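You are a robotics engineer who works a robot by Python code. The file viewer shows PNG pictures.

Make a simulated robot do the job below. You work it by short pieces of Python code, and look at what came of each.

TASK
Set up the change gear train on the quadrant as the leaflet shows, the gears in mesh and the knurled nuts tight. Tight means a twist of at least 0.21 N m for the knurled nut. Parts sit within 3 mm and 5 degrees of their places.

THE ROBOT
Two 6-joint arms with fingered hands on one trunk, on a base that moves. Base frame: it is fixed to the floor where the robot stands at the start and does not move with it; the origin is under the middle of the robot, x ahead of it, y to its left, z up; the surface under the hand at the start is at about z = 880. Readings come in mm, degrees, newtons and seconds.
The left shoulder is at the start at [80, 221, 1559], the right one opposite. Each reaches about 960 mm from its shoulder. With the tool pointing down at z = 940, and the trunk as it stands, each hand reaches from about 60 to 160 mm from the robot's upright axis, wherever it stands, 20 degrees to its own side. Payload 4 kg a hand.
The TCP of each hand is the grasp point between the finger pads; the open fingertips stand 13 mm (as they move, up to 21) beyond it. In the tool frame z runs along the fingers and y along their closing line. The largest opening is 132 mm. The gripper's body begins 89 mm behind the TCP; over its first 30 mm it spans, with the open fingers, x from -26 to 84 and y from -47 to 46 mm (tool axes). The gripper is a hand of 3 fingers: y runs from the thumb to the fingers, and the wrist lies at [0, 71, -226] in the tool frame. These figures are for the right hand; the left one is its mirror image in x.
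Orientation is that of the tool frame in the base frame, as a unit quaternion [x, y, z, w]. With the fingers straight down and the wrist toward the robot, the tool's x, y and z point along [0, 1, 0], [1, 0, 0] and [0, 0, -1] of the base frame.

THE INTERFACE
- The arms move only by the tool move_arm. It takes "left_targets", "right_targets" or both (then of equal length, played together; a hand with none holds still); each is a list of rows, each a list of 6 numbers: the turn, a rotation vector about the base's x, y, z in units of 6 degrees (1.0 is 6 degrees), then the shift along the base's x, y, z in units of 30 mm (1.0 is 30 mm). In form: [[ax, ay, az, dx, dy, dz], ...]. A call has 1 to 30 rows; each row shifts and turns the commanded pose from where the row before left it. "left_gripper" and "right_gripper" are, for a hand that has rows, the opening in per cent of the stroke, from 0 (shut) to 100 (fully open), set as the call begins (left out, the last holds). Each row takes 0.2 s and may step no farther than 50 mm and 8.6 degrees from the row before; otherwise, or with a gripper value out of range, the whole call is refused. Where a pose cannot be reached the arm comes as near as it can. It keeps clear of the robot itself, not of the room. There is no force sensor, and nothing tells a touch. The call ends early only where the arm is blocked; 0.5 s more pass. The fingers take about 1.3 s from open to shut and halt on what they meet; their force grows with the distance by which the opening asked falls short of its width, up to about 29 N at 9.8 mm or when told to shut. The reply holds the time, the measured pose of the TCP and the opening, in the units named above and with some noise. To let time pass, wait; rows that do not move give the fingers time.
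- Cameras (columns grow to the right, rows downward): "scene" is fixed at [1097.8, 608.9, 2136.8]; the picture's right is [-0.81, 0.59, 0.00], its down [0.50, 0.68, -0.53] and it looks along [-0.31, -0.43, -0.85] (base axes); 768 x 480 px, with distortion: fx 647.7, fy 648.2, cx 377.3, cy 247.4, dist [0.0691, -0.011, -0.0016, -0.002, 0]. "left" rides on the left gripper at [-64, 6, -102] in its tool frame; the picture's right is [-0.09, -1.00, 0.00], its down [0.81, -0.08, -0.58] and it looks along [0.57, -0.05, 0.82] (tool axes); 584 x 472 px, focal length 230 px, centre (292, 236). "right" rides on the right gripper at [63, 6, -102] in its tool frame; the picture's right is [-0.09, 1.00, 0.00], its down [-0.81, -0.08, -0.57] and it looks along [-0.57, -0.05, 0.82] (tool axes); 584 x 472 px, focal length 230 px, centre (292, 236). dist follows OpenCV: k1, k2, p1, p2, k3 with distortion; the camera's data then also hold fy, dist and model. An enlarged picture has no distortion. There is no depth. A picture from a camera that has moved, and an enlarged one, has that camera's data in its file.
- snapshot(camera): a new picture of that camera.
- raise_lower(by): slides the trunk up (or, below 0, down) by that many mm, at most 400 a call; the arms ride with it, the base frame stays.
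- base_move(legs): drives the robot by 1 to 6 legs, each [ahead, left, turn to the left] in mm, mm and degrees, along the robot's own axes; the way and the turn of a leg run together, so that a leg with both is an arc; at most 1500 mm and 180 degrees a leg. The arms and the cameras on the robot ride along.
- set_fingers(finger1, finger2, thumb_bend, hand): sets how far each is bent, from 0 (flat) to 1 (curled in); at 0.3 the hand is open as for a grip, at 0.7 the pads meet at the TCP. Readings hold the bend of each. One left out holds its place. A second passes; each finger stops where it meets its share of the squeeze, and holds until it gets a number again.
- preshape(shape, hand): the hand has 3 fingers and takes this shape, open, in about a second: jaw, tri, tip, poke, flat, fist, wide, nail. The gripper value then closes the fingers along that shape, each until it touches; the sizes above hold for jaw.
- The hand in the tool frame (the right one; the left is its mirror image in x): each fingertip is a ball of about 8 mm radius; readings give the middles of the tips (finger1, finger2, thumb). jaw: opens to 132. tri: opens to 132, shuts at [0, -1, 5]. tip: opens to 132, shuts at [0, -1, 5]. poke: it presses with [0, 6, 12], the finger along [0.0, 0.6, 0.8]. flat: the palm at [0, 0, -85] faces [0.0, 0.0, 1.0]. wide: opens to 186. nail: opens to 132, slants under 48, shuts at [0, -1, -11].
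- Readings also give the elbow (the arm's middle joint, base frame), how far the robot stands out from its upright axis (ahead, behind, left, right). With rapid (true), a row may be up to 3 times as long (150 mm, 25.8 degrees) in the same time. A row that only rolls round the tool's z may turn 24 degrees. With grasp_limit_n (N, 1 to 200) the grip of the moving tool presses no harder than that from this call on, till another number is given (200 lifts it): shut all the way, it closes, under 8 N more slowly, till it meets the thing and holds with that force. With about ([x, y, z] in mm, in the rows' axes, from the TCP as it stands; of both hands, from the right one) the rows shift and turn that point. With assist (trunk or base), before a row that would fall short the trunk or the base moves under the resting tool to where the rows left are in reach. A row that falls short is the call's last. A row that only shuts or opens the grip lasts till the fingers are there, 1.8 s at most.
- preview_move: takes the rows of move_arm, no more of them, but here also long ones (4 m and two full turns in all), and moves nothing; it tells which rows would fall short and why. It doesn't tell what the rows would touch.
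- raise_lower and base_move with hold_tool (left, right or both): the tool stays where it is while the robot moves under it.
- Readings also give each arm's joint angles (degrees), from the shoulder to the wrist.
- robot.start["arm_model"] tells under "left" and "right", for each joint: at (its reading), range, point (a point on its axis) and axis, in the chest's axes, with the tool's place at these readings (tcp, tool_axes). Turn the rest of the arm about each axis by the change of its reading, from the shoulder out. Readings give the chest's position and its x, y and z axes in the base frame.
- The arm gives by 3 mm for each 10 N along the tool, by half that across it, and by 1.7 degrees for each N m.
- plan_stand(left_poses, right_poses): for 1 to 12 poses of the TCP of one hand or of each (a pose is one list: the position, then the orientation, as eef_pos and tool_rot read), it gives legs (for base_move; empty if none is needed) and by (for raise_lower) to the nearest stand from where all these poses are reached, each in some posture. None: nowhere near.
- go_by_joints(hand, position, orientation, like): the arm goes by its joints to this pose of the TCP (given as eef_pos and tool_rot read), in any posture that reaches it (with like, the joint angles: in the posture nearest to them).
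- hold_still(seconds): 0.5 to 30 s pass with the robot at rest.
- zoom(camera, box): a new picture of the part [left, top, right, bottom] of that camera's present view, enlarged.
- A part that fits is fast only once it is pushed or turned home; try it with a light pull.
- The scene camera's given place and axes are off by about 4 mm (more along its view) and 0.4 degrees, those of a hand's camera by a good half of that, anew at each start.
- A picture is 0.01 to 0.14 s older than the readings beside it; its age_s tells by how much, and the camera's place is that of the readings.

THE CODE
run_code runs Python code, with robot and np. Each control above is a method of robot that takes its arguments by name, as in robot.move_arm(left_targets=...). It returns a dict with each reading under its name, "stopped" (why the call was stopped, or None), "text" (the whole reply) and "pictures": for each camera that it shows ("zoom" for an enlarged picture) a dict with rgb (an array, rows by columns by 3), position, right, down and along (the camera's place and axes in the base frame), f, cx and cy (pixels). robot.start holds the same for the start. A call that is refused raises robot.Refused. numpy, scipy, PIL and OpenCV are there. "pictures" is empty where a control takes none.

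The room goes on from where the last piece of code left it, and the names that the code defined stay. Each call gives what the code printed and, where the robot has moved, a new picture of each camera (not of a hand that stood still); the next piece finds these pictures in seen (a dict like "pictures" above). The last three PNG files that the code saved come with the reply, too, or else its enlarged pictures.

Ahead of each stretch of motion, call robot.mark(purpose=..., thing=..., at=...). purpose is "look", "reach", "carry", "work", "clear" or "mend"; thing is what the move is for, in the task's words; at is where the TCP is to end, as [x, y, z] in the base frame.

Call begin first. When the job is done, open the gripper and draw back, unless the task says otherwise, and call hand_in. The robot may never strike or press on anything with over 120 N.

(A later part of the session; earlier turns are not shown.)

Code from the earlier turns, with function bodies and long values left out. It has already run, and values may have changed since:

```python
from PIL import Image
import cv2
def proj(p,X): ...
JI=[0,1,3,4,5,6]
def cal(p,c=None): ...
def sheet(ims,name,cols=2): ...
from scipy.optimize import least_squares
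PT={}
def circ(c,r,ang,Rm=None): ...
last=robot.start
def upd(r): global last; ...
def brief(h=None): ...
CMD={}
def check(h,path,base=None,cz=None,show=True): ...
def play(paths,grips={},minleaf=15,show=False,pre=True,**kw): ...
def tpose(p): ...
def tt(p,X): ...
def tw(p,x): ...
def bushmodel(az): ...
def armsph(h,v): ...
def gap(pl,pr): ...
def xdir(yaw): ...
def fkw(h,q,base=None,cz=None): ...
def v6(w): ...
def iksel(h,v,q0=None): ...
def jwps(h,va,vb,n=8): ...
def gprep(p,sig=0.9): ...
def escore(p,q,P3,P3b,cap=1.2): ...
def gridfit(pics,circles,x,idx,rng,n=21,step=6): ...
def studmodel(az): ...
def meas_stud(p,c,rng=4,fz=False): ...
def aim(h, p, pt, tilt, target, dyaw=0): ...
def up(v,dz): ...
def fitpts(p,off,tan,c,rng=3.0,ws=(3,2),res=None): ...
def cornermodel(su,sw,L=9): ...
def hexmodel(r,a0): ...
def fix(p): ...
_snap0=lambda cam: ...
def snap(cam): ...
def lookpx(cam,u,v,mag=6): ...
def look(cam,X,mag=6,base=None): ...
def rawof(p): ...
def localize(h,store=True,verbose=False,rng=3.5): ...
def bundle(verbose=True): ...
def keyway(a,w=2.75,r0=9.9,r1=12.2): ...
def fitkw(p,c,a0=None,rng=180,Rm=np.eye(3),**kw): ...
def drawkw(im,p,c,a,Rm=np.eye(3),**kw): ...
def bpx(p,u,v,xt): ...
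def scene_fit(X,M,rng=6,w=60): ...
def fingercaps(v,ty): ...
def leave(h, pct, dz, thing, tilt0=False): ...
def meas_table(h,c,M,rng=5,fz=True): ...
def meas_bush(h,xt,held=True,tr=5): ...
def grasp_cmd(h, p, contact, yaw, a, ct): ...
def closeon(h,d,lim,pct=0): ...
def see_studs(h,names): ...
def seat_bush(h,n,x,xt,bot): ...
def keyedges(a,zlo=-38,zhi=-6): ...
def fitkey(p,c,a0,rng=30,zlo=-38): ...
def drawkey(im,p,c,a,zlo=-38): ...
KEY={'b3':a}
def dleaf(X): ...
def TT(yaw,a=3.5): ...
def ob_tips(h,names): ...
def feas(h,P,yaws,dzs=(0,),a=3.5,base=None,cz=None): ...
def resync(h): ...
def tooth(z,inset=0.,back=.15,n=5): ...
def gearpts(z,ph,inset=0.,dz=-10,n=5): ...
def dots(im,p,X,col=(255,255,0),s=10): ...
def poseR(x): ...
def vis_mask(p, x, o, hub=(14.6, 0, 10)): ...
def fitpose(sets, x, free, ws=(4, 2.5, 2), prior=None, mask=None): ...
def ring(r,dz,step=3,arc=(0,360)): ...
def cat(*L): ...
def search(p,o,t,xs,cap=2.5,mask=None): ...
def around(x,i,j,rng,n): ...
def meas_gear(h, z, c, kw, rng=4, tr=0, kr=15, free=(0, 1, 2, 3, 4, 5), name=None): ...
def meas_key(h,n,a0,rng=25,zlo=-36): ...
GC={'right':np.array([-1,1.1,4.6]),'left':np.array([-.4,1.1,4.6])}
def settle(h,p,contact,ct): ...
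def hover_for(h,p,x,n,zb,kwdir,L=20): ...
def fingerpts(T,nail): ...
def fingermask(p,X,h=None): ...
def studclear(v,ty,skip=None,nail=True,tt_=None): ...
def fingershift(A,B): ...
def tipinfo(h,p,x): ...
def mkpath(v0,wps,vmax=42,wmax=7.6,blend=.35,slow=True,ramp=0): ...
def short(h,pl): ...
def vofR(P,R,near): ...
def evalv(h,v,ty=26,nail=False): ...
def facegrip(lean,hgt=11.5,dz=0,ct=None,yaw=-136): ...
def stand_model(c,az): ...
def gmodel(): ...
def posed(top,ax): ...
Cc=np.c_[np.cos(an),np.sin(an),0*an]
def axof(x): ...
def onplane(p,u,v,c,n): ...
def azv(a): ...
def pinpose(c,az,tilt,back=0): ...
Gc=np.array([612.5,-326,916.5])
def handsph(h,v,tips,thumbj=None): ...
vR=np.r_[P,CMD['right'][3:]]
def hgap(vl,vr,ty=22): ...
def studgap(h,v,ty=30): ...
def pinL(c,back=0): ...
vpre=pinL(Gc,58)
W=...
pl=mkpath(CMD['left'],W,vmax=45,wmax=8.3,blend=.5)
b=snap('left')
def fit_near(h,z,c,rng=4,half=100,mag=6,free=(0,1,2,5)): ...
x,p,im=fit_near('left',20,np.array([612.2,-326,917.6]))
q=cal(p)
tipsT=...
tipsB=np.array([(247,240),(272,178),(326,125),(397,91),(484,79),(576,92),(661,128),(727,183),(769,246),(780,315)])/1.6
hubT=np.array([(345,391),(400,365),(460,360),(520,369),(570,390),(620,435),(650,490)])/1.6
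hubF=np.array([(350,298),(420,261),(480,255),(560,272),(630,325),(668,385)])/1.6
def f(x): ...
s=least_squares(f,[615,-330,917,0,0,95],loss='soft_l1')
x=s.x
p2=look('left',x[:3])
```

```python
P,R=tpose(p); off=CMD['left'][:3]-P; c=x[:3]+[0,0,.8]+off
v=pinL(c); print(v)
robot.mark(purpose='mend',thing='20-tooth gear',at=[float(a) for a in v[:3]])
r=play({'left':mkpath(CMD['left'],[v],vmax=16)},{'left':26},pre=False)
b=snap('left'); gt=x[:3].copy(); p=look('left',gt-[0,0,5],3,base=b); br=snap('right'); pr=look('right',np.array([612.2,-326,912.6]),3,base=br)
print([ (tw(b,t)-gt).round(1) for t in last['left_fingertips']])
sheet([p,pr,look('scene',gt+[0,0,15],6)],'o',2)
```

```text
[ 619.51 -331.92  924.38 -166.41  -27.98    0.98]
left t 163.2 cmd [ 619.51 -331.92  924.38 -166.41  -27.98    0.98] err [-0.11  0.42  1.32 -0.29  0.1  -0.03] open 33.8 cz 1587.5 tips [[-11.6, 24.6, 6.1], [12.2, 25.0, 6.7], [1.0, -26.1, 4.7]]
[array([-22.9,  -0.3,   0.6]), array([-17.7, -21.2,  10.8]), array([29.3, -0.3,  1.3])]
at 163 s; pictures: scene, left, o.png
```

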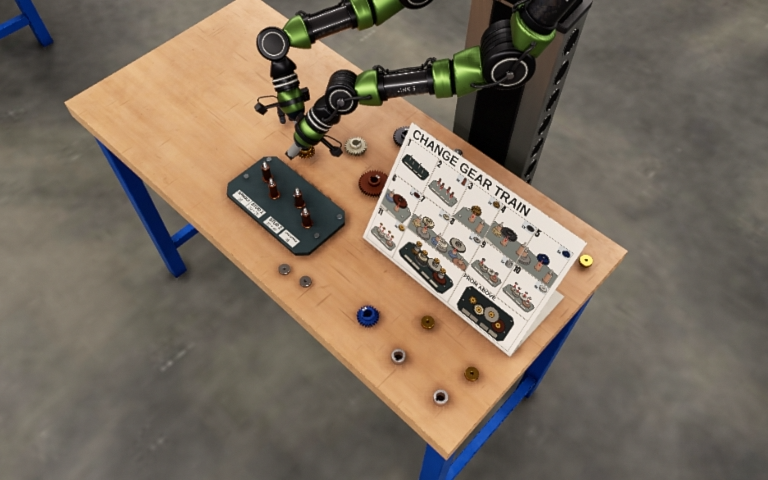

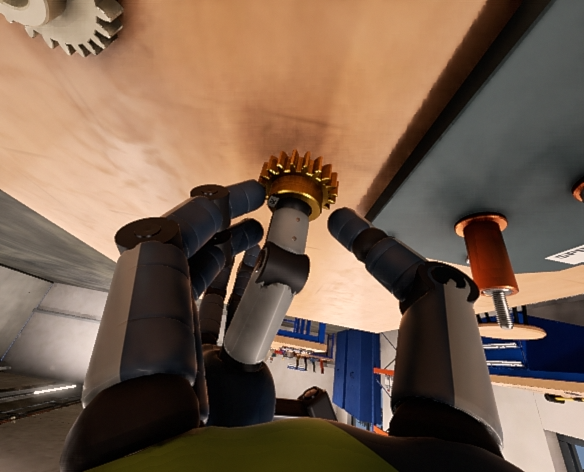

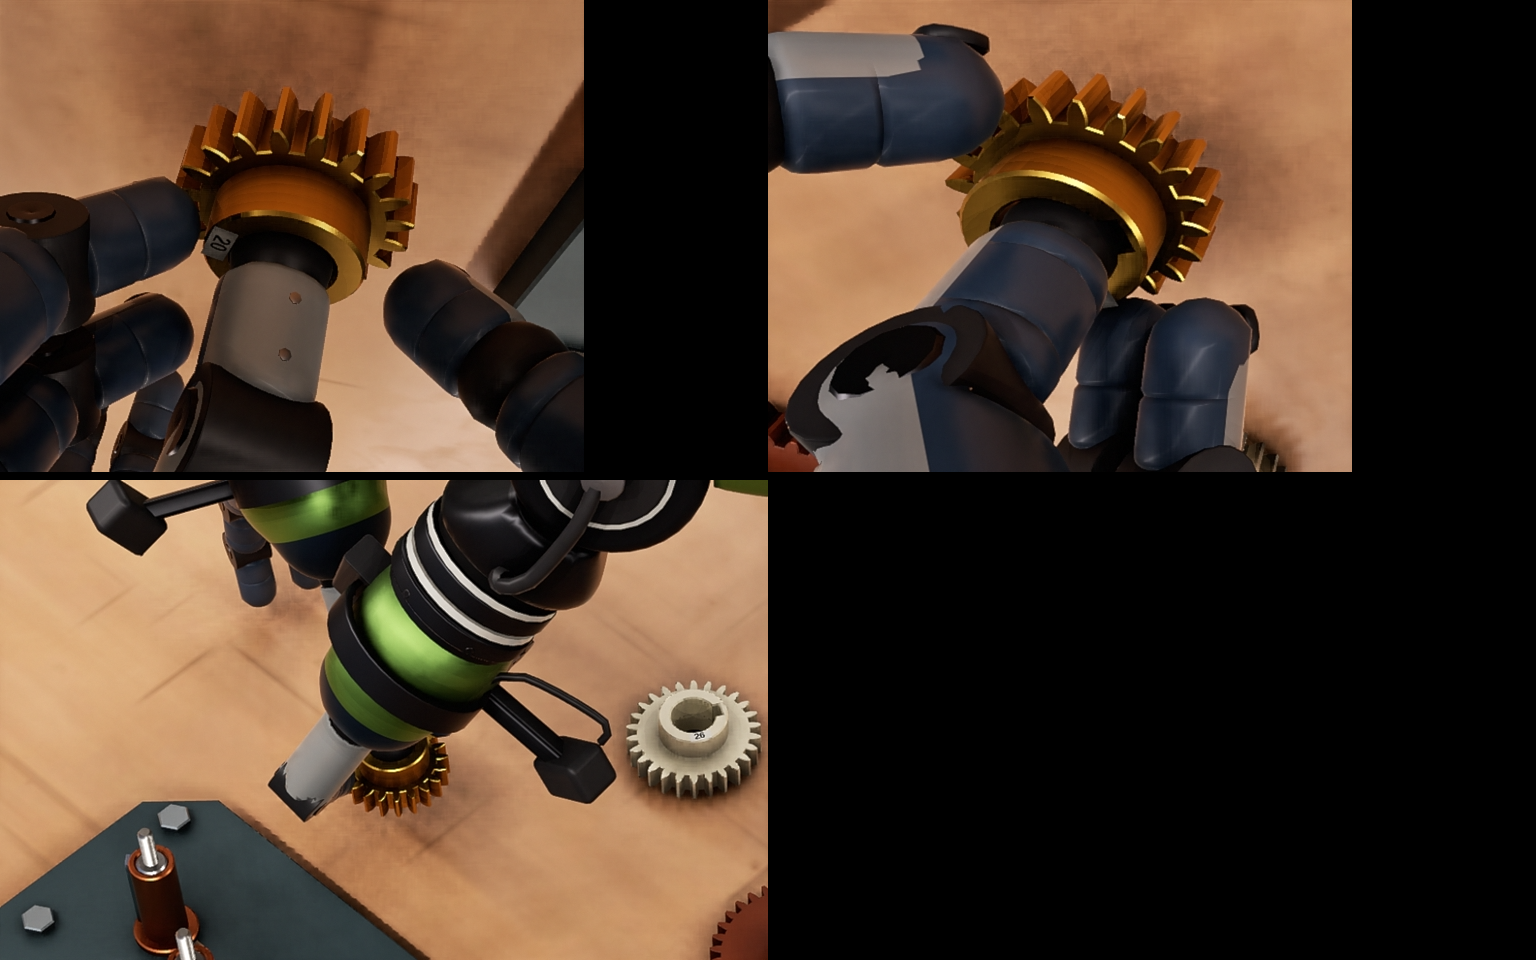

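```python
def refit(h,z,x0,half=100,mag=5,rng=3,free=(0,1,2,5)):
    b=snap(h); c=x0[:3]; p=look(h,c-[0,0,6],mag,base=b); cam=cal(p)['position']-c; a0=np.degrees(np.arctan2(cam[1],cam[0]))
    def near(p,x,o):
        w=o@poseR(x).T; return (abs((np.degrees(np.arctan2(w[:,1],w[:,0]))-a0+180)%360-180)<half)&vis_mask(p,x,o)
    o,t=cat(gearpts(z,0,.4,-10),ring(13.9,0,6),ring(14.5,-10,6))
    x,s=search(p,o,t,around(x0,0,1,rng,int(rng*7)|1),mask=near)
    x,inf=fitpose([(p,o,t,1)],x,free,(5,3,2),mask=near); print(x,inf,'tool',tt(p,x[:3]),'TCP',tpose(p)[0])
    return x,p,dots(p['rgb'].copy(),p,x[:3]+o@poseR(x).T)
x2,p,im=refit('left',20,x)
print([ (tw(p,t)-x2[:3]).round(1) for t in last['left_fingertips']])
Image.fromarray(cv2.resize(im,None,fx=1.6,fy=1.6)).save('o.png')
```

```text
[ 615.76 -332.73  917.93    1.81    0.42  114.04] 76/0.51 tool [-5.31  2.16  6.56] TCP [ 619.19 -333.8   925.86]
[array([-23.3,   1.1,   0.3]), array([-18.1, -19.7,  10.6]), array([29. ,  1.1,  1.1])]
at 163 s; pictures: o.png
```

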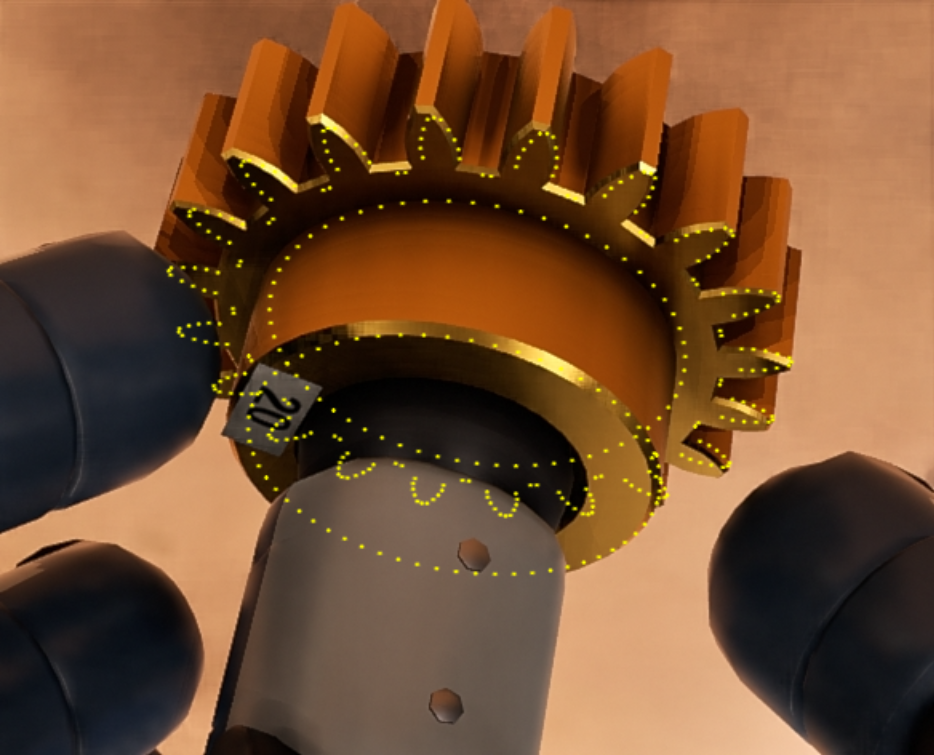

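```python
v0=CMD['left']+[-1.2,-1.0,-1.6,0,0,0]; v1=up(v0,-17.5)
robot.mark(purpose='mend',thing='20-tooth gear',at=[float(a) for a in v1[:3]])
pl=np.r_[[v0,v0,v0],mkpath(v0,[v1],vmax=3.6,slow=False)]
r=play({'left':pl},{'left':18.5},pre=False); brief('right')
b=snap('left'); gt=x2[:3]-[0,0,14]; p=look('left',gt-[0,0,5],3,base=b); br=snap('right'); pr=look('right',np.array([612.2,-326,900]),3,base=br)
sheet([p,pr,look('scene',gt+[0,0,15],6)],'o',2)
```

```text
left t 165.5 cmd [ 618.31 -332.92  905.28 -166.41  -27.98    0.98] err [-1.41 -0.38  2.42 -0.29  0.1  -0.03] open 24.2 cz 1586.6 tips [[-11.1, 22.0, 4.8], [11.8, 19.9, 4.7], [0.8, -21.8, 4.3]]
t 165.5 stop None base [152.7, -181.7, 15.4] chest [157.9, -184.1, 1586.6]
 right P [ 603.5 -391.4  902.8] yaw -100.10 tilt [ 0.23 -0.02] open 104.2 q [31.3, -9.4, 0.0, 91.8, 39.9, -88.0, 80.6] tips [[11.5, 60.8, 4.7], [-12.5, 60.4, 5.2], [0.4, -62.1, 3.6]]
at 166 s; pictures: scene, left, o.png
```

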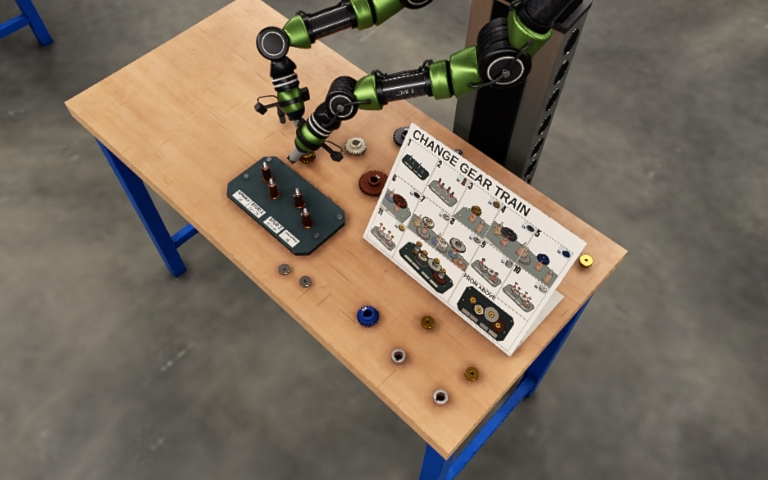

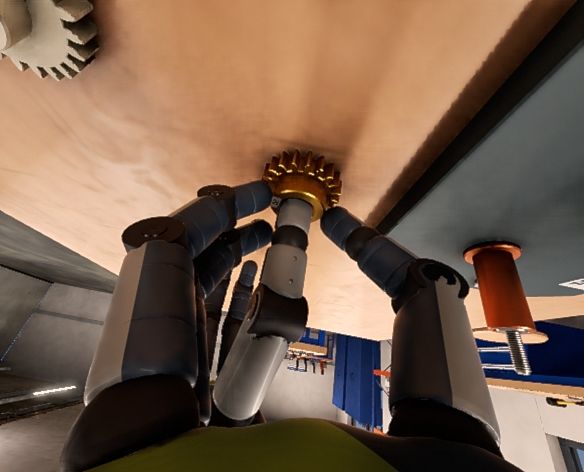

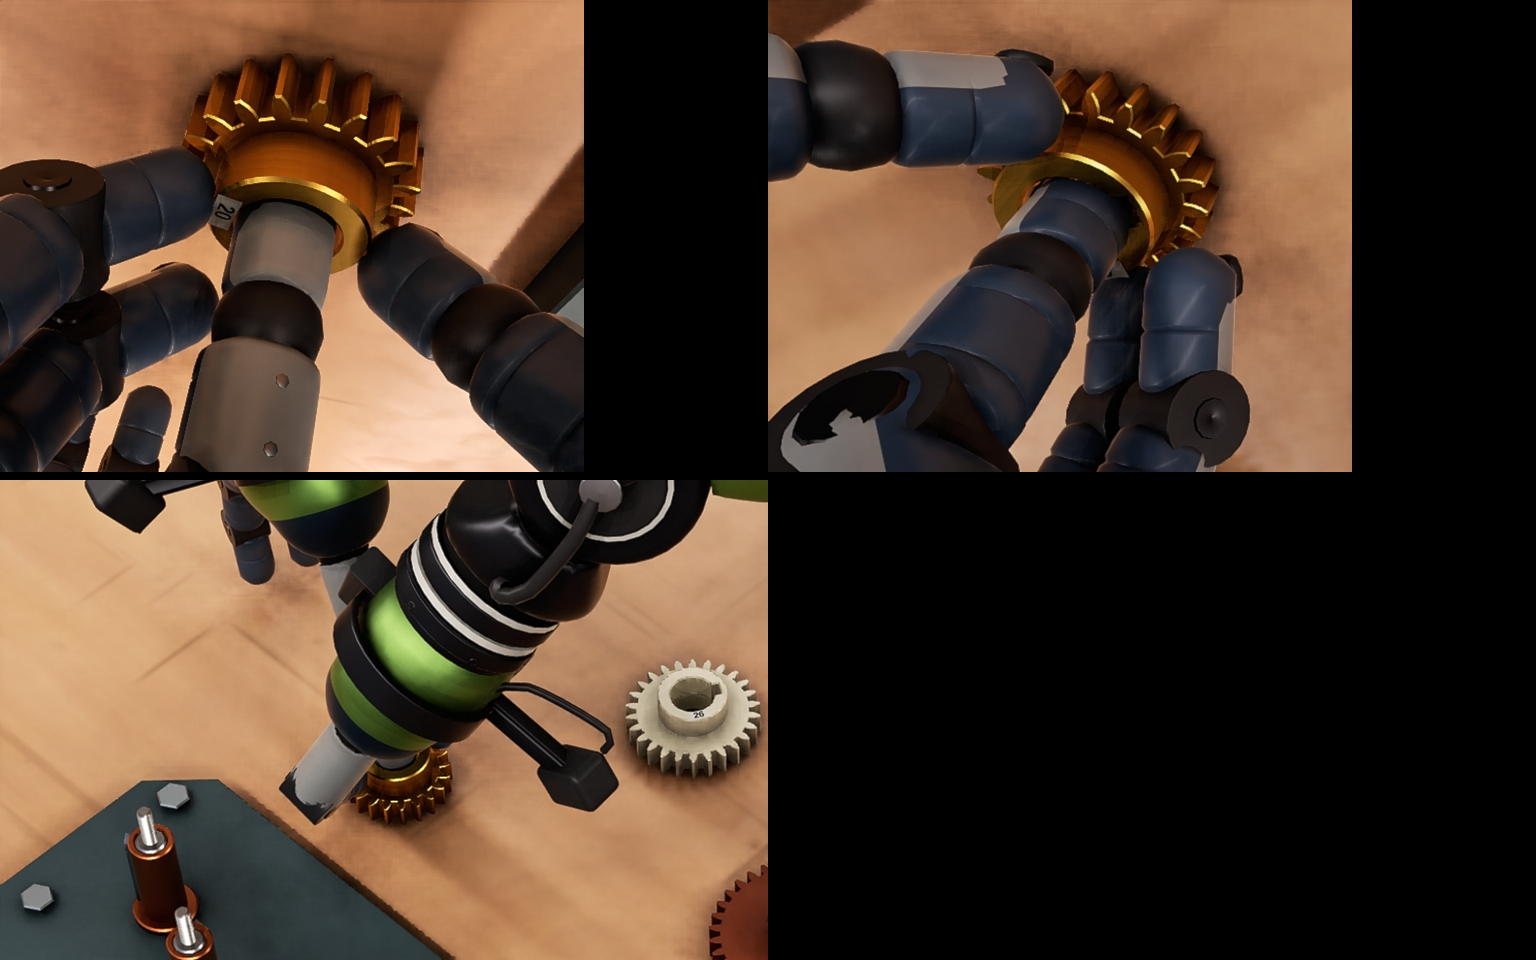

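```python
v=up(CMD['right'],19)
robot.mark(purpose='mend',thing='20-tooth gear',at=[float(a) for a in v[:3]])
r=play({'right':mkpath(CMD['right'],[v],vmax=6,slow=False)},pre=False,grasp_limit_n=200); brief('left')
b=snap('left'); p=look('left',gt-[0,0,5],3,base=b); br=snap('right'); pr=look('right',np.array([612.2,-326,900]),3,base=br)
sheet([p,pr],'o',2)
```

```text
right t 167.7 cmd [ 603.28 -389.15  922.   -100.      0.      0.  ] err [-0.28 -1.45 -1.5  -0.1   0.23 -0.02] open 104.2 cz 1586.6 tips [[11.5, 60.8, 4.7], [-12.5, 60.4, 5.2], [0.4, -62.1, 3.6]]
t 167.7 stop None base [152.7, -181.7, 15.4] chest [157.9, -184.0, 1586.6]
 left P [ 617.2 -333.3  907.7] yaw -166.69 tilt [-27.88   0.95] open 24.2 q [-53.2, 18.7, 0.0, 55.7, -19.4, -36.4, -107.2] tips [[-12.1, 20.3, 4.1], [11.8, 19.9, 4.7], [-0.2, -21.2, 3.9]]
at 168 s; pictures: scene, right, o.png
```

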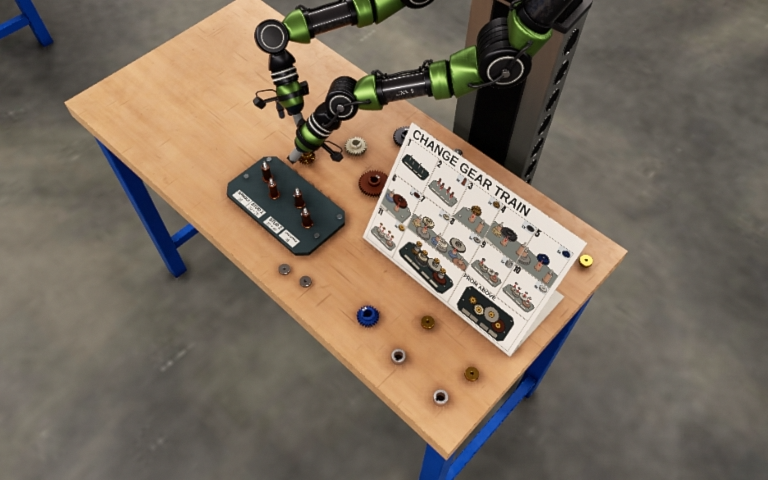

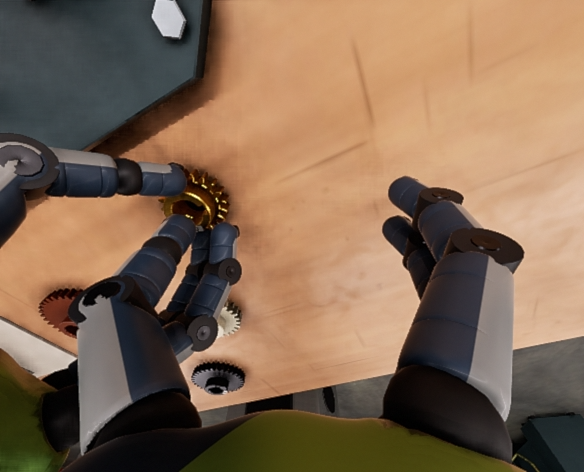

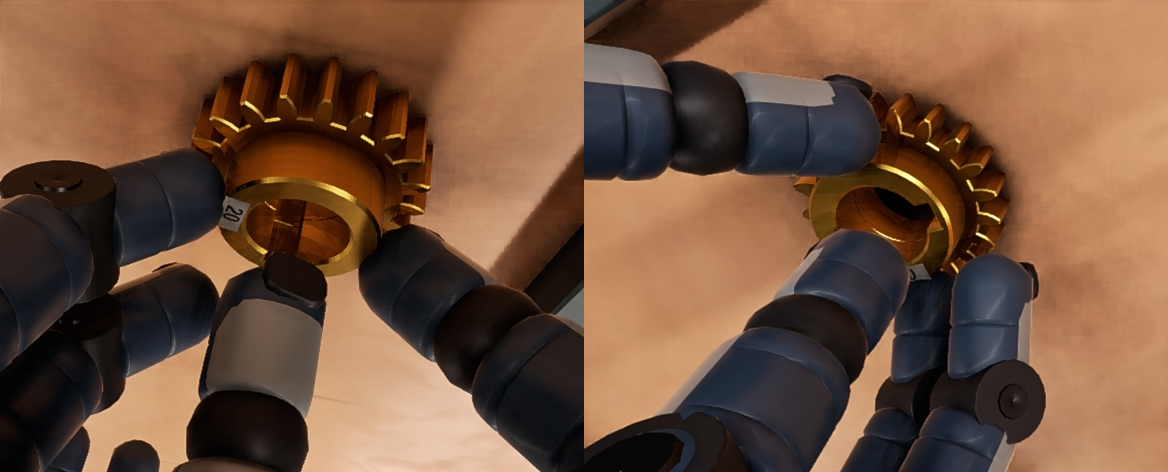

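```python
for yw in(-65,-70,-75,-80,-85):
    v=np.r_[PT['s1'][:2],921,yw,TT(yw)]; print(yw,studclear(v,19,skip='s1',nail=False),studclear(v,26,skip='s1',nail=False))
feas('left',[748.8,112.7,903],[-90,-105,-120,-130,-140,-150,-160],dzs=(0,45,110))
feas('left',[*PT['s3'][:2],921],[-90,-105,-120,-130,-140,-150,-160],dzs=(0,70))
vl=np.r_[748.8,112.7,950,-115,TT(-115)]
pl=mkpath(CMD['left'],[CMD['left']+[0,12,24,0,0,0],CMD['left']+[2,32,64,0,0,0],[700,-200,1030,-146,-14,0],[752,-20,1010,-122,-6,-2],vl],vmax=44)
o=check('left',pl,show=False)
for (v,q_,m,c) in o: print(v.round(0),q_[JI].round(0),'m%.0f leaf %.0f'%(m,c),'stud',studgap('left',v),hgap(v,CMD['right'],28)[0])
```

```text
-65 {'s2': 11.0, 's3': 44.8, 's4': 98.7} {'s2': 11.3, 's3': 41.3, 's4': 95.2}
-70 {'s2': 7.5, 's3': 43.4, 's4': 96.6} {'s2': 7.4, 's3': 39.7, 's4': 92.8}
-75 {'s2': 4.1, 's3': 42.5, 's4': 95.0} {'s2': 3.6, 's3': 38.6, 's4': 91.0}
-80 {'s2': 0.7, 's3': 42.2, 's4': 93.8} {'s2': -0.4, 's3': 38.3, 's4': 89.7}
-85 {'s2': -2.6, 's3': 42.5, 's4': 93.2} {'s2': -4.5, 's3': 38.7, 's4': 89.0}
z+0  -90:-- -105:m17/l72 -120:m31/l40 -130:m36/l29 -140:m39/l21 -150:m32/l16 -160:m16/l14
z+45  -90:m35/l60 -105:m42/l43 -120:m48/l33 -130:m51/l27 -140:m40/l22 -150:m27/l19 -160:m13/l18
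z+110  -90:m26/l56 -105:m33/l46 -120:m41/l39 -130:m44/l37 -140:m34/l35 -150:m22/l34 -160:m10/l33
z+0  -90:-- -105:-- -120:-- -130:-- -140:-- -150:m24/l63 -160:m31/l50
z+70  -90:-- -105:m27/l104 -120:m32/l85 -130:m36/l75 -140:m41/l67 -150:m45/l61 -160:m50/l56
[ 618. -323.  926. -166.  -28.    1.] [ -52.   17.   62.  -17.  -40. -111.] m55 leaf 41 stud 44 all 5
[ 621. -303.  963. -166.  -28.    1.] [ -50.   14.   73.  -13.  -47. -116.] m56 leaf 33 stud 56 all -3
[ 641. -275.  985. -161.  -24.    1.] [ -48.   15.   76.  -15.  -56. -116.] m56 leaf 38 stud 48 all 14
[ 664. -245. 1003. -155.  -20.    0.] [ -46.   18.   76.  -18.  -63. -115.] m52 leaf 48 stud 38 all 52
[ 687. -214. 1019. -149.  -16.    0.] [ -43.   20.   76.  -22.  -69. -113.] m46 leaf 52 stud 45 all 91
[ 705. -177. 1026. -143.  -13.   -0.] [ -40.   22.   74.  -25.  -73. -112.] m42 leaf 50 stud 52 all 128
[ 718. -137. 1023. -138.  -11.   -1.] [ -37.   23.   73.  -27.  -75. -111.] m40 leaf 46 stud 60 all 163
[ 730.  -97. 1019. -132.   -9.   -1.] [ -34.   24.   71.  -29.  -76. -109.] m39 leaf 44 stud 58 all 200
[ 741.  -57. 1014. -127.   -8.   -2.] [ -30.   25.   69.  -31.  -76. -107.] m39 leaf 41 stud 76 all 238
[ 749.  -17. 1005. -123.   -6.   -2.] [ -27.   26.   66.  -33.  -75. -106.] m40 leaf 39 stud 102 all 275
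[ 751.   23.  991. -120.   -5.   -1.] [ -23.   26.   62.  -34.  -73. -106.] m42 leaf 37 stud 129 all 307
[ 750.   61.  973. -118.   -4.    0.] [ -19.   27.   58.  -34.  -71. -106.] m44 leaf 34 stud 157 all 333
[ 749.   99.  956. -116.   -3.    1.] [ -16.   29.   52.  -36.  -67. -105.] m48 leaf 35 stud 189 all 360
[ 749.  113.  950. -115.   -3.    1.] [ -15.   30.   49.  -36.  -66. -105.] m47 leaf 36 stud 202 all 370
at 168 s; pictures: none, as the robot has not moved
```

```python
pl=mkpath(CMD['left'],[CMD['left']+[0,16,18,0,0,0],CMD['left']+[3,52,52,0,0,0],[700,-195,1030,-146,-14,0],[754,-20,1012,-121,-6,-2],vl],vmax=42)
pl=np.r_[[CMD['left']],pl]
vr=np.r_[612,-328,932,-107,TT(-107)]
pr_=np.r_[[CMD['right']]*4,mkpath(CMD['right'],[vr],vmax=16)]
print([hgap(a,b_,28)[0] for a,b_ in zip(pl,pr_)]); short('left',pl)
robot.mark(purpose='mend',thing='20-tooth gear',at=[float(a) for a in vr[:3]])
r=play({'left':pl,'right':pr_},{'left':31})
localize('right')
x,p,ims=meas_gear('right',20,[612,-327,900],-96,rng=6,kr=25,free=(0,1,2,5)); sheet(ims,'o',2)
```

```text
['all 10', 'all 4', 'all 5', 'all 25', 'all 51', 'all 77', 'all 102', 'all 124', 'all 146', 'all 179']
15 rows; min margin 39 min leaf 17 gap 2
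left t 171.9 cmd [ 748.8   112.7   950.   -115.     -3.17    1.48] err [-1.2   1.6   2.   -0.32  0.3  -0.13] open 40.6 cz 1587.0 tips [[-11.8, 27.4, 5.3], [12.4, 28.0, 4.9], [-0.5, -28.6, 3.8]]
right t 171.9 cmd [ 612.   -328.    932.   -107.     -3.35    1.02] err [ 0.5  -1.3  -1.9  -0.02 -0.   -0.17] open 104.2 cz 1587.0 tips [[11.5, 60.8, 4.7], [-12.5, 60.4, 5.2], [0.4, -62.1, 3.6]]
localize: only []
gear 20 top [ 612.99 -327.44  898.79] tilt [0. 0.] keyway -91.28 (seen -92.00 q6.0) tooth-phase 11.10/11.82 bottom [ 612.99 -327.44  878.79] 195/0.24 179/0.43 tool [ 1.72 -2.7  30.88] TCP [ 611.15 -327.78  929.79]
at 172 s; pictures: scene, right, left, o.png
```

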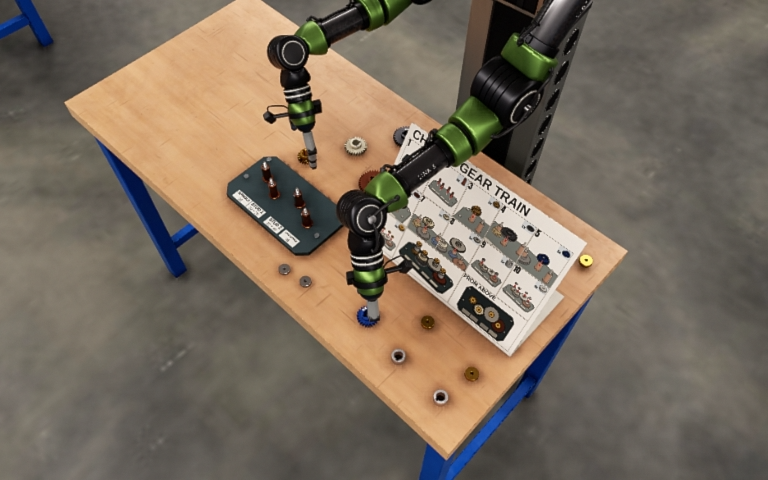

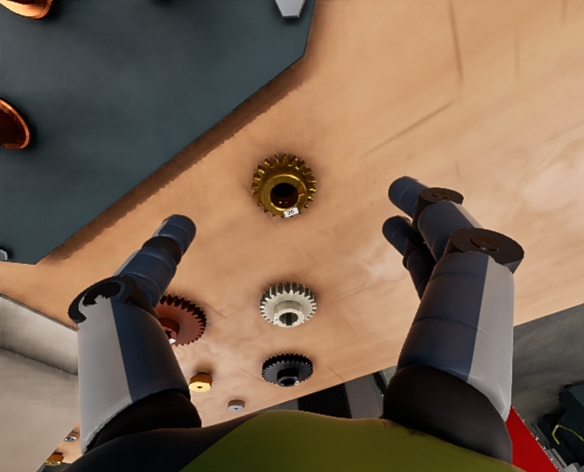

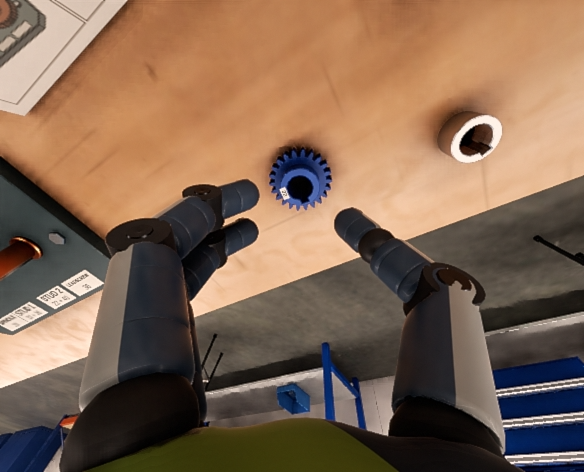

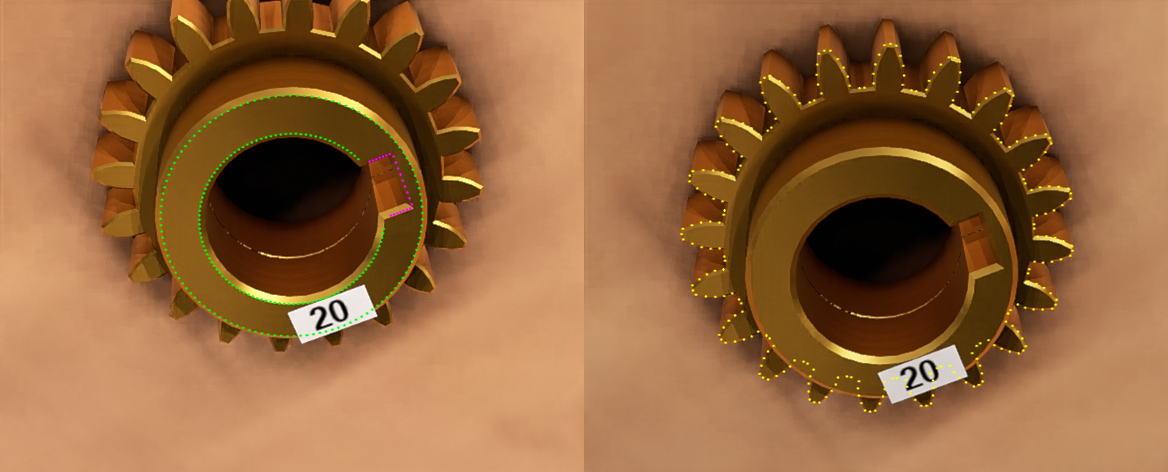

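```python
v=grasp_cmd('right',p,x[:3]-[0,0,1.3],-102,1.0,GC['right']+[0,-1.0,0]); print(v)
robot.mark(purpose='reach',thing='20-tooth gear',at=[float(a) for a in v[:3]])
r=play({'right':mkpath(CMD['right'],[v],vmax=9)},{'right':27},pre=False)
x,p,ims=meas_gear('right',20,x[:3],x[5],rng=3,kr=6,free=(0,1,2,5)); tipinfo('right',p,x); sheet(ims,'o',2)
```

```text
[ 614.85 -327.69  904.3  -102.     -0.98    0.21]
right t 173.5 cmd [ 614.85 -327.69  904.3  -102.     -0.98    0.21] err [-1.45 -0.81 -0.9  -0.06  0.09  0.12] open 34.3 cz 1587.0 tips [[12.2, 24.2, 5.5], [-11.7, 23.7, 5.6], [-0.3, -23.2, 3.6]]
gear 20 top [ 614.05 -328.05  899.48] tilt [0. 0.] keyway -91.42 (seen -92.53 q2.2) tooth-phase 11.10/12.21 bottom [ 614.05 -328.05  879.48] 182/0.24 113/0.28 tool [-0.26  0.74  3.7 ] TCP [ 614.49 -327.32  903.17]
tips below top [1.5 1.5 0.3] radius [26.6 25.7 23.9]
at 173 s; pictures: scene, right, o.png
```

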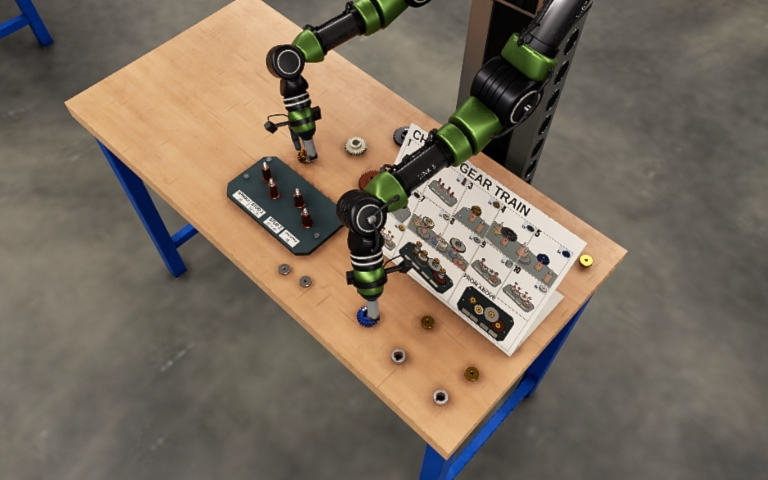

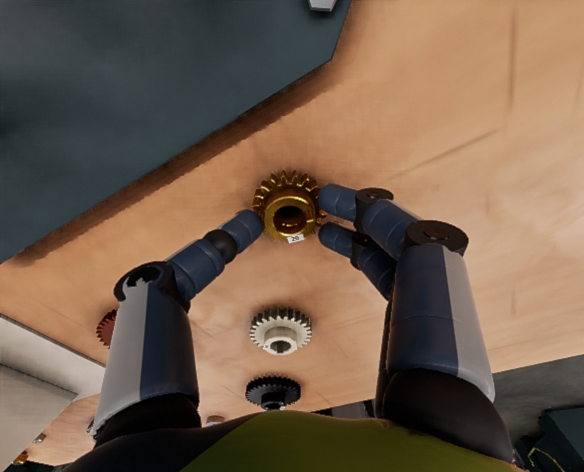

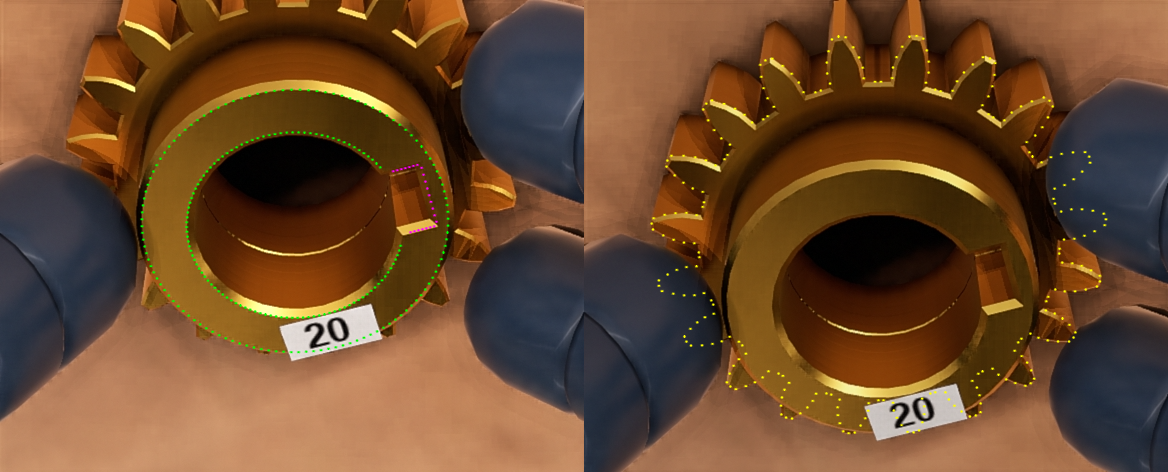

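```python
v=CMD['right'].copy(); v[2]-=.5; v[4:]=TT(-102,2.2)
r=play({'right':np.array([v,v,v,v])},{'right':0},pre=False,grasp_limit_n=200)
for i in range(3):
    r=upd(robot.hold_still(seconds=.5)); T=np.array(r['right_fingertips']); print(r['right_opening'],'sum %.1f'%((T[0,1]+T[1,1])/2-T[2,1]),T.tolist(),r['right_bend'])
x,p,ims=meas_gear('right',20,x[:3],x[5],rng=3,kr=8,tr=6); tipinfo('right',p,x); sheet(ims,'o',2)
```

```text
right t 174.8 cmd [ 614.85 -327.69  903.8  -102.     -2.15    0.46] err [-1.75 -1.31 -0.1  -0.06  0.25  0.09] open 22.5 cz 1586.9 tips [[11.6, 18.6, 4.2], [-11.6, 16.7, 4.0], [-0.7, -18.5, 4.3]]
22.5 sum 36.1 [[11.6, 18.6, 4.2], [-11.6, 16.7, 4.0], [-0.7, -18.5, 4.3]] [0.65, 0.65, 0.63]
22.4 sum 36.1 [[11.6, 18.6, 4.2], [-11.6, 16.7, 4.0], [-0.7, -18.5, 4.3]] [0.65, 0.65, 0.63]
22.5 sum 36.1 [[11.6, 18.6, 4.2], [-11.6, 16.7, 4.0], [-0.7, -18.5, 4.3]] [0.65, 0.65, 0.63]
gear 20 top [ 612.72 -328.76  899.01] tilt [-4.14  1.28] keyway -90.97 (seen -86.17 q1.2) tooth-phase 11.10/6.30 bottom [ 612.27 -330.21  879.07] 112/0.39 43/0.52 tool [-0.69  1.38  3.95] TCP [ 613.72 -327.43  902.91]
tips below top [ 0.9  0.7 -0.4] radius [21.1 18.8 19.9]
at 176 s; pictures: scene, right, o.png
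```

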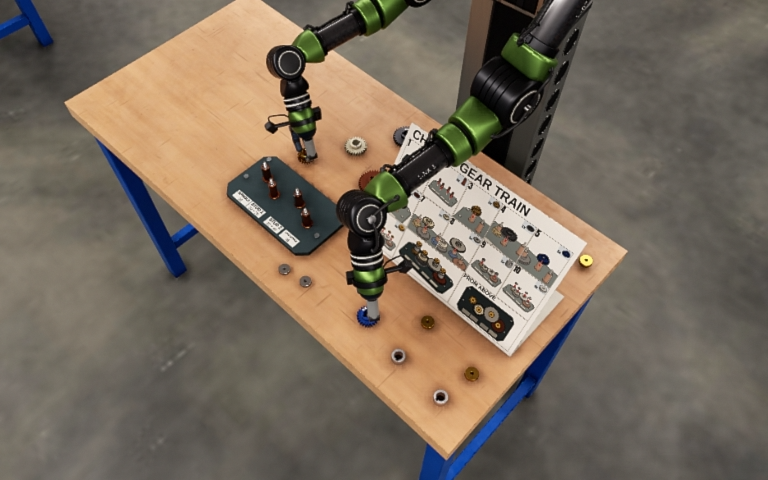

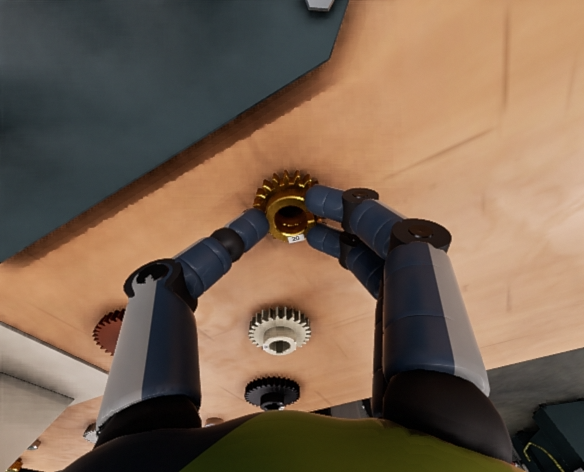

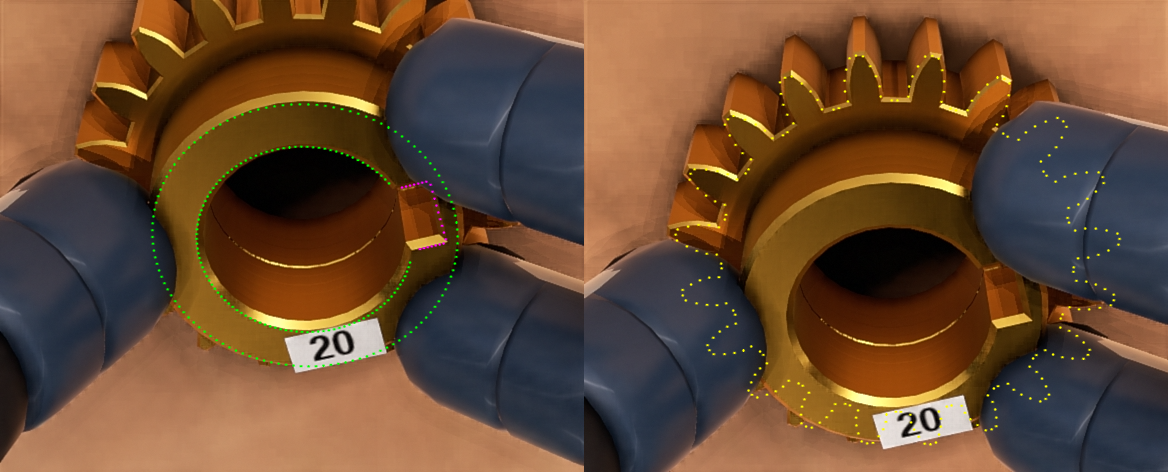

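```python
t0=tt(p,x[:3]); print('before',t0)
v=up(CMD['right'],12)
robot.mark(purpose='carry',thing='20-tooth gear',at=[730.,-319.,990.])
r=play({'right':mkpath(CMD['right'],[v],vmax=6,slow=False)},pre=False)
x,p,ims=meas_gear('right',20,tw(snap('right'),t0),x[5],rng=3,kr=8,tr=7); tipinfo('right',p,x); sheet(ims,'o',2)
```

```text
before [-0.69  1.38  3.95]
right t 177.4 cmd [ 614.85 -327.69  915.8  -102.     -2.15    0.46] err [-1.45  0.39 -0.2  -0.17  0.14  0.1 ] open 22.1 cz 1587.0 tips [[11.6, 18.6, 4.2], [-12.4, 17.7, 5.6], [-0.7, -18.5, 4.3]]
gear 20 top [ 611.4  -329.34  911.25] tilt [-0.34  2.35] keyway -93.71 (seen -93.97 q2.6) tooth-phase 11.10/11.36 bottom [ 610.58 -329.46  891.27] 113/0.41 53/0.33 tool [-0.89  1.44  4.46] TCP [ 612.62 -327.97  915.65]
tips below top [-1.1  1.2  0.3] radius [21.2 19.9 19.9]
at 177 s; pictures: scene, right, o.png
```

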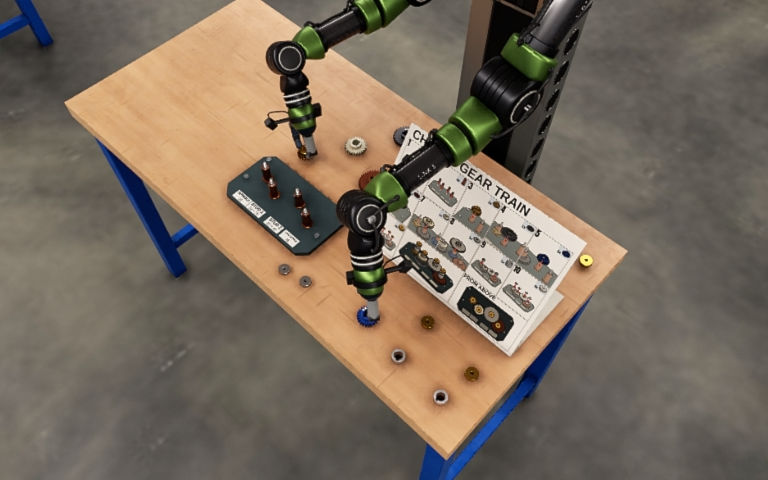

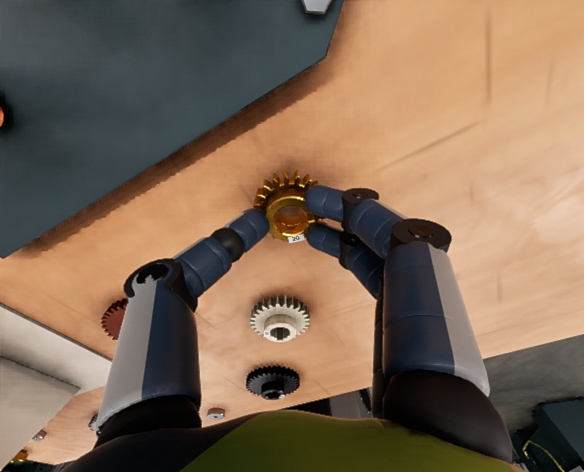

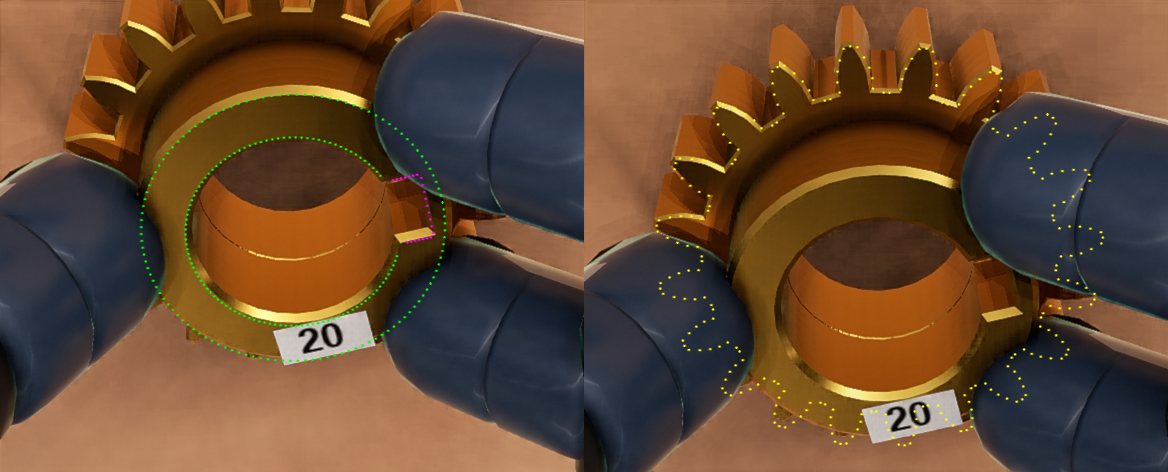

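```python
b=snap('right'); u,v_=proj(cal(b),x[:3]); A=lookpx('right',u,v_-6,5)
r=upd(robot.hold_still(seconds=1.5)); print(r['right_opening'],r['right_fingertips'])
B=lookpx('right',u,v_-6,5)
d=np.clip(128+2*(A['rgb'].astype(int)-B['rgb'].astype(int)),0,255).astype(np.uint8)
try:
    x,p,ims=meas_gear('right',20,x[:3],x[5],rng=2,kr=8,tr=7); tipinfo('right',p,x)
except Exception as e: print(e)
sheet([A,B,d,look('scene',x[:3],6)],'o',2)
```

```text
22.1 [[11.6, 18.6, 4.2], [-12.4, 17.7, 5.6], [-0.7, -18.5, 4.3]]
gear 20 top [ 611.89 -328.83  911.61] tilt [-0.44  2.37] keyway -93.60 (seen -93.96 q2.2) tooth-phase 11.10/11.45 bottom [ 611.07 -328.99  891.63] 103/0.34 57/0.40 tool [-0.87  1.43  4.41] TCP [ 613.09 -327.47  915.97]
tips below top [-1.   1.3  0.3] radius [21.2 19.9 19.9]
at 179 s; pictures: scene, o.png
```

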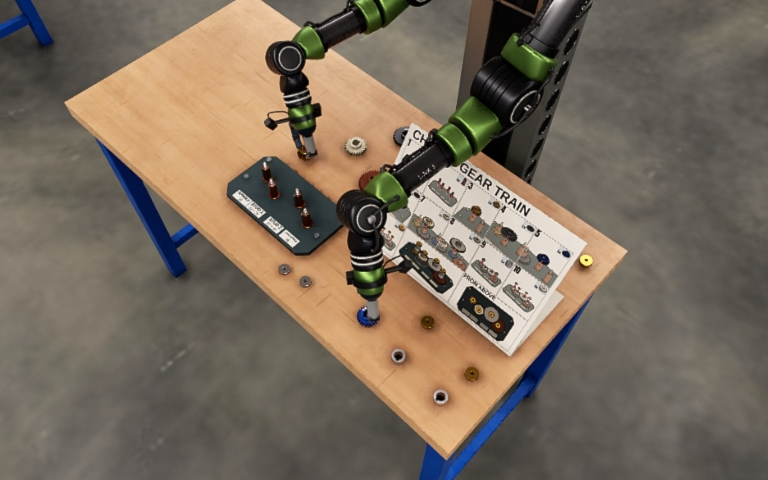

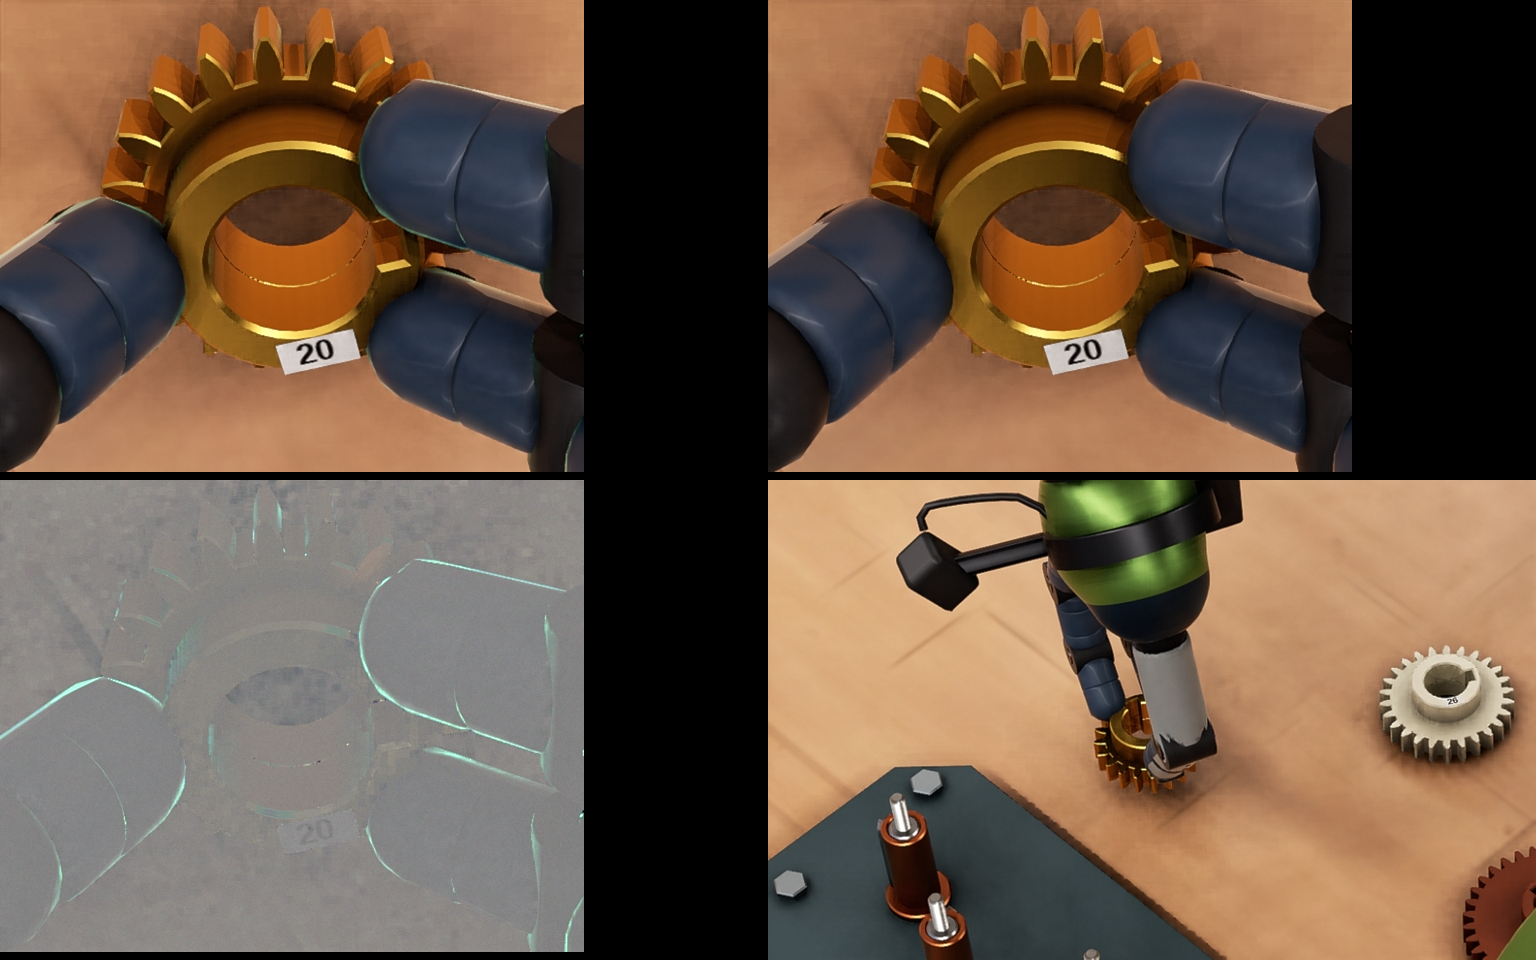

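```python
REF=(u,v_-6,B); t0=tt(p,x[:3]); k0=x[5]-CMD['right'][3]
def slipcheck(h,REF):
    N=lookpx(h,REF[0],REF[1],5); d=np.clip(128+2*(REF[2]['rgb'].astype(int)-N['rgb'].astype(int)),0,255).astype(np.uint8); return [REF[2],N,d]
vh=hover_for('right',p,x,'s1',966,KEY['s1']); print(vh)
v1=CMD['right']+(vh-CMD['right'])*[.2,.2,.42,.45,.45,.45]
r=play({'right':mkpath(CMD['right'],[v1],vmax=16,wmax=5,ramp=2)},pre=False)
ims=slipcheck('right',REF)
x,p,im2=meas_gear('right',20,tw(snap('right'),t0),k0+CMD['right'][3],rng=2,kr=8,tr=5); tipinfo('right',p,x); print(x[5]-CMD['right'][3],k0)
sheet(ims,'o',3)
```

```text
[ 732.04 -317.94  990.25  -69.44   -0.41   -2.53]
right t 180.4 cmd [ 638.29 -325.74  947.07  -87.35   -1.37   -0.89] err [-0.09 -0.06 -1.17 -0.02  0.12  0.29] open 22.2 cz 1587.0 tips [[11.6, 18.6, 4.2], [-12.4, 17.7, 5.6], [-0.7, -18.5, 4.3]]
gear 20 top [ 636.97 -326.87  940.45] tilt [-2.36 -0.97] keyway -77.25 (seen -72.20 q1.4) tooth-phase 11.10/6.05 bottom [ 637.31 -327.7   920.47] 113/0.42 40/0.52 tool [-0.67  1.51  4.  ] TCP [ 637.52 -325.24  944.42]
tips below top [ 0.6  1.8 -0.1] radius [21. 20. 20.]
10.093323002253172 8.396725138974915
at 180 s; pictures: scene, right, o.png
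```

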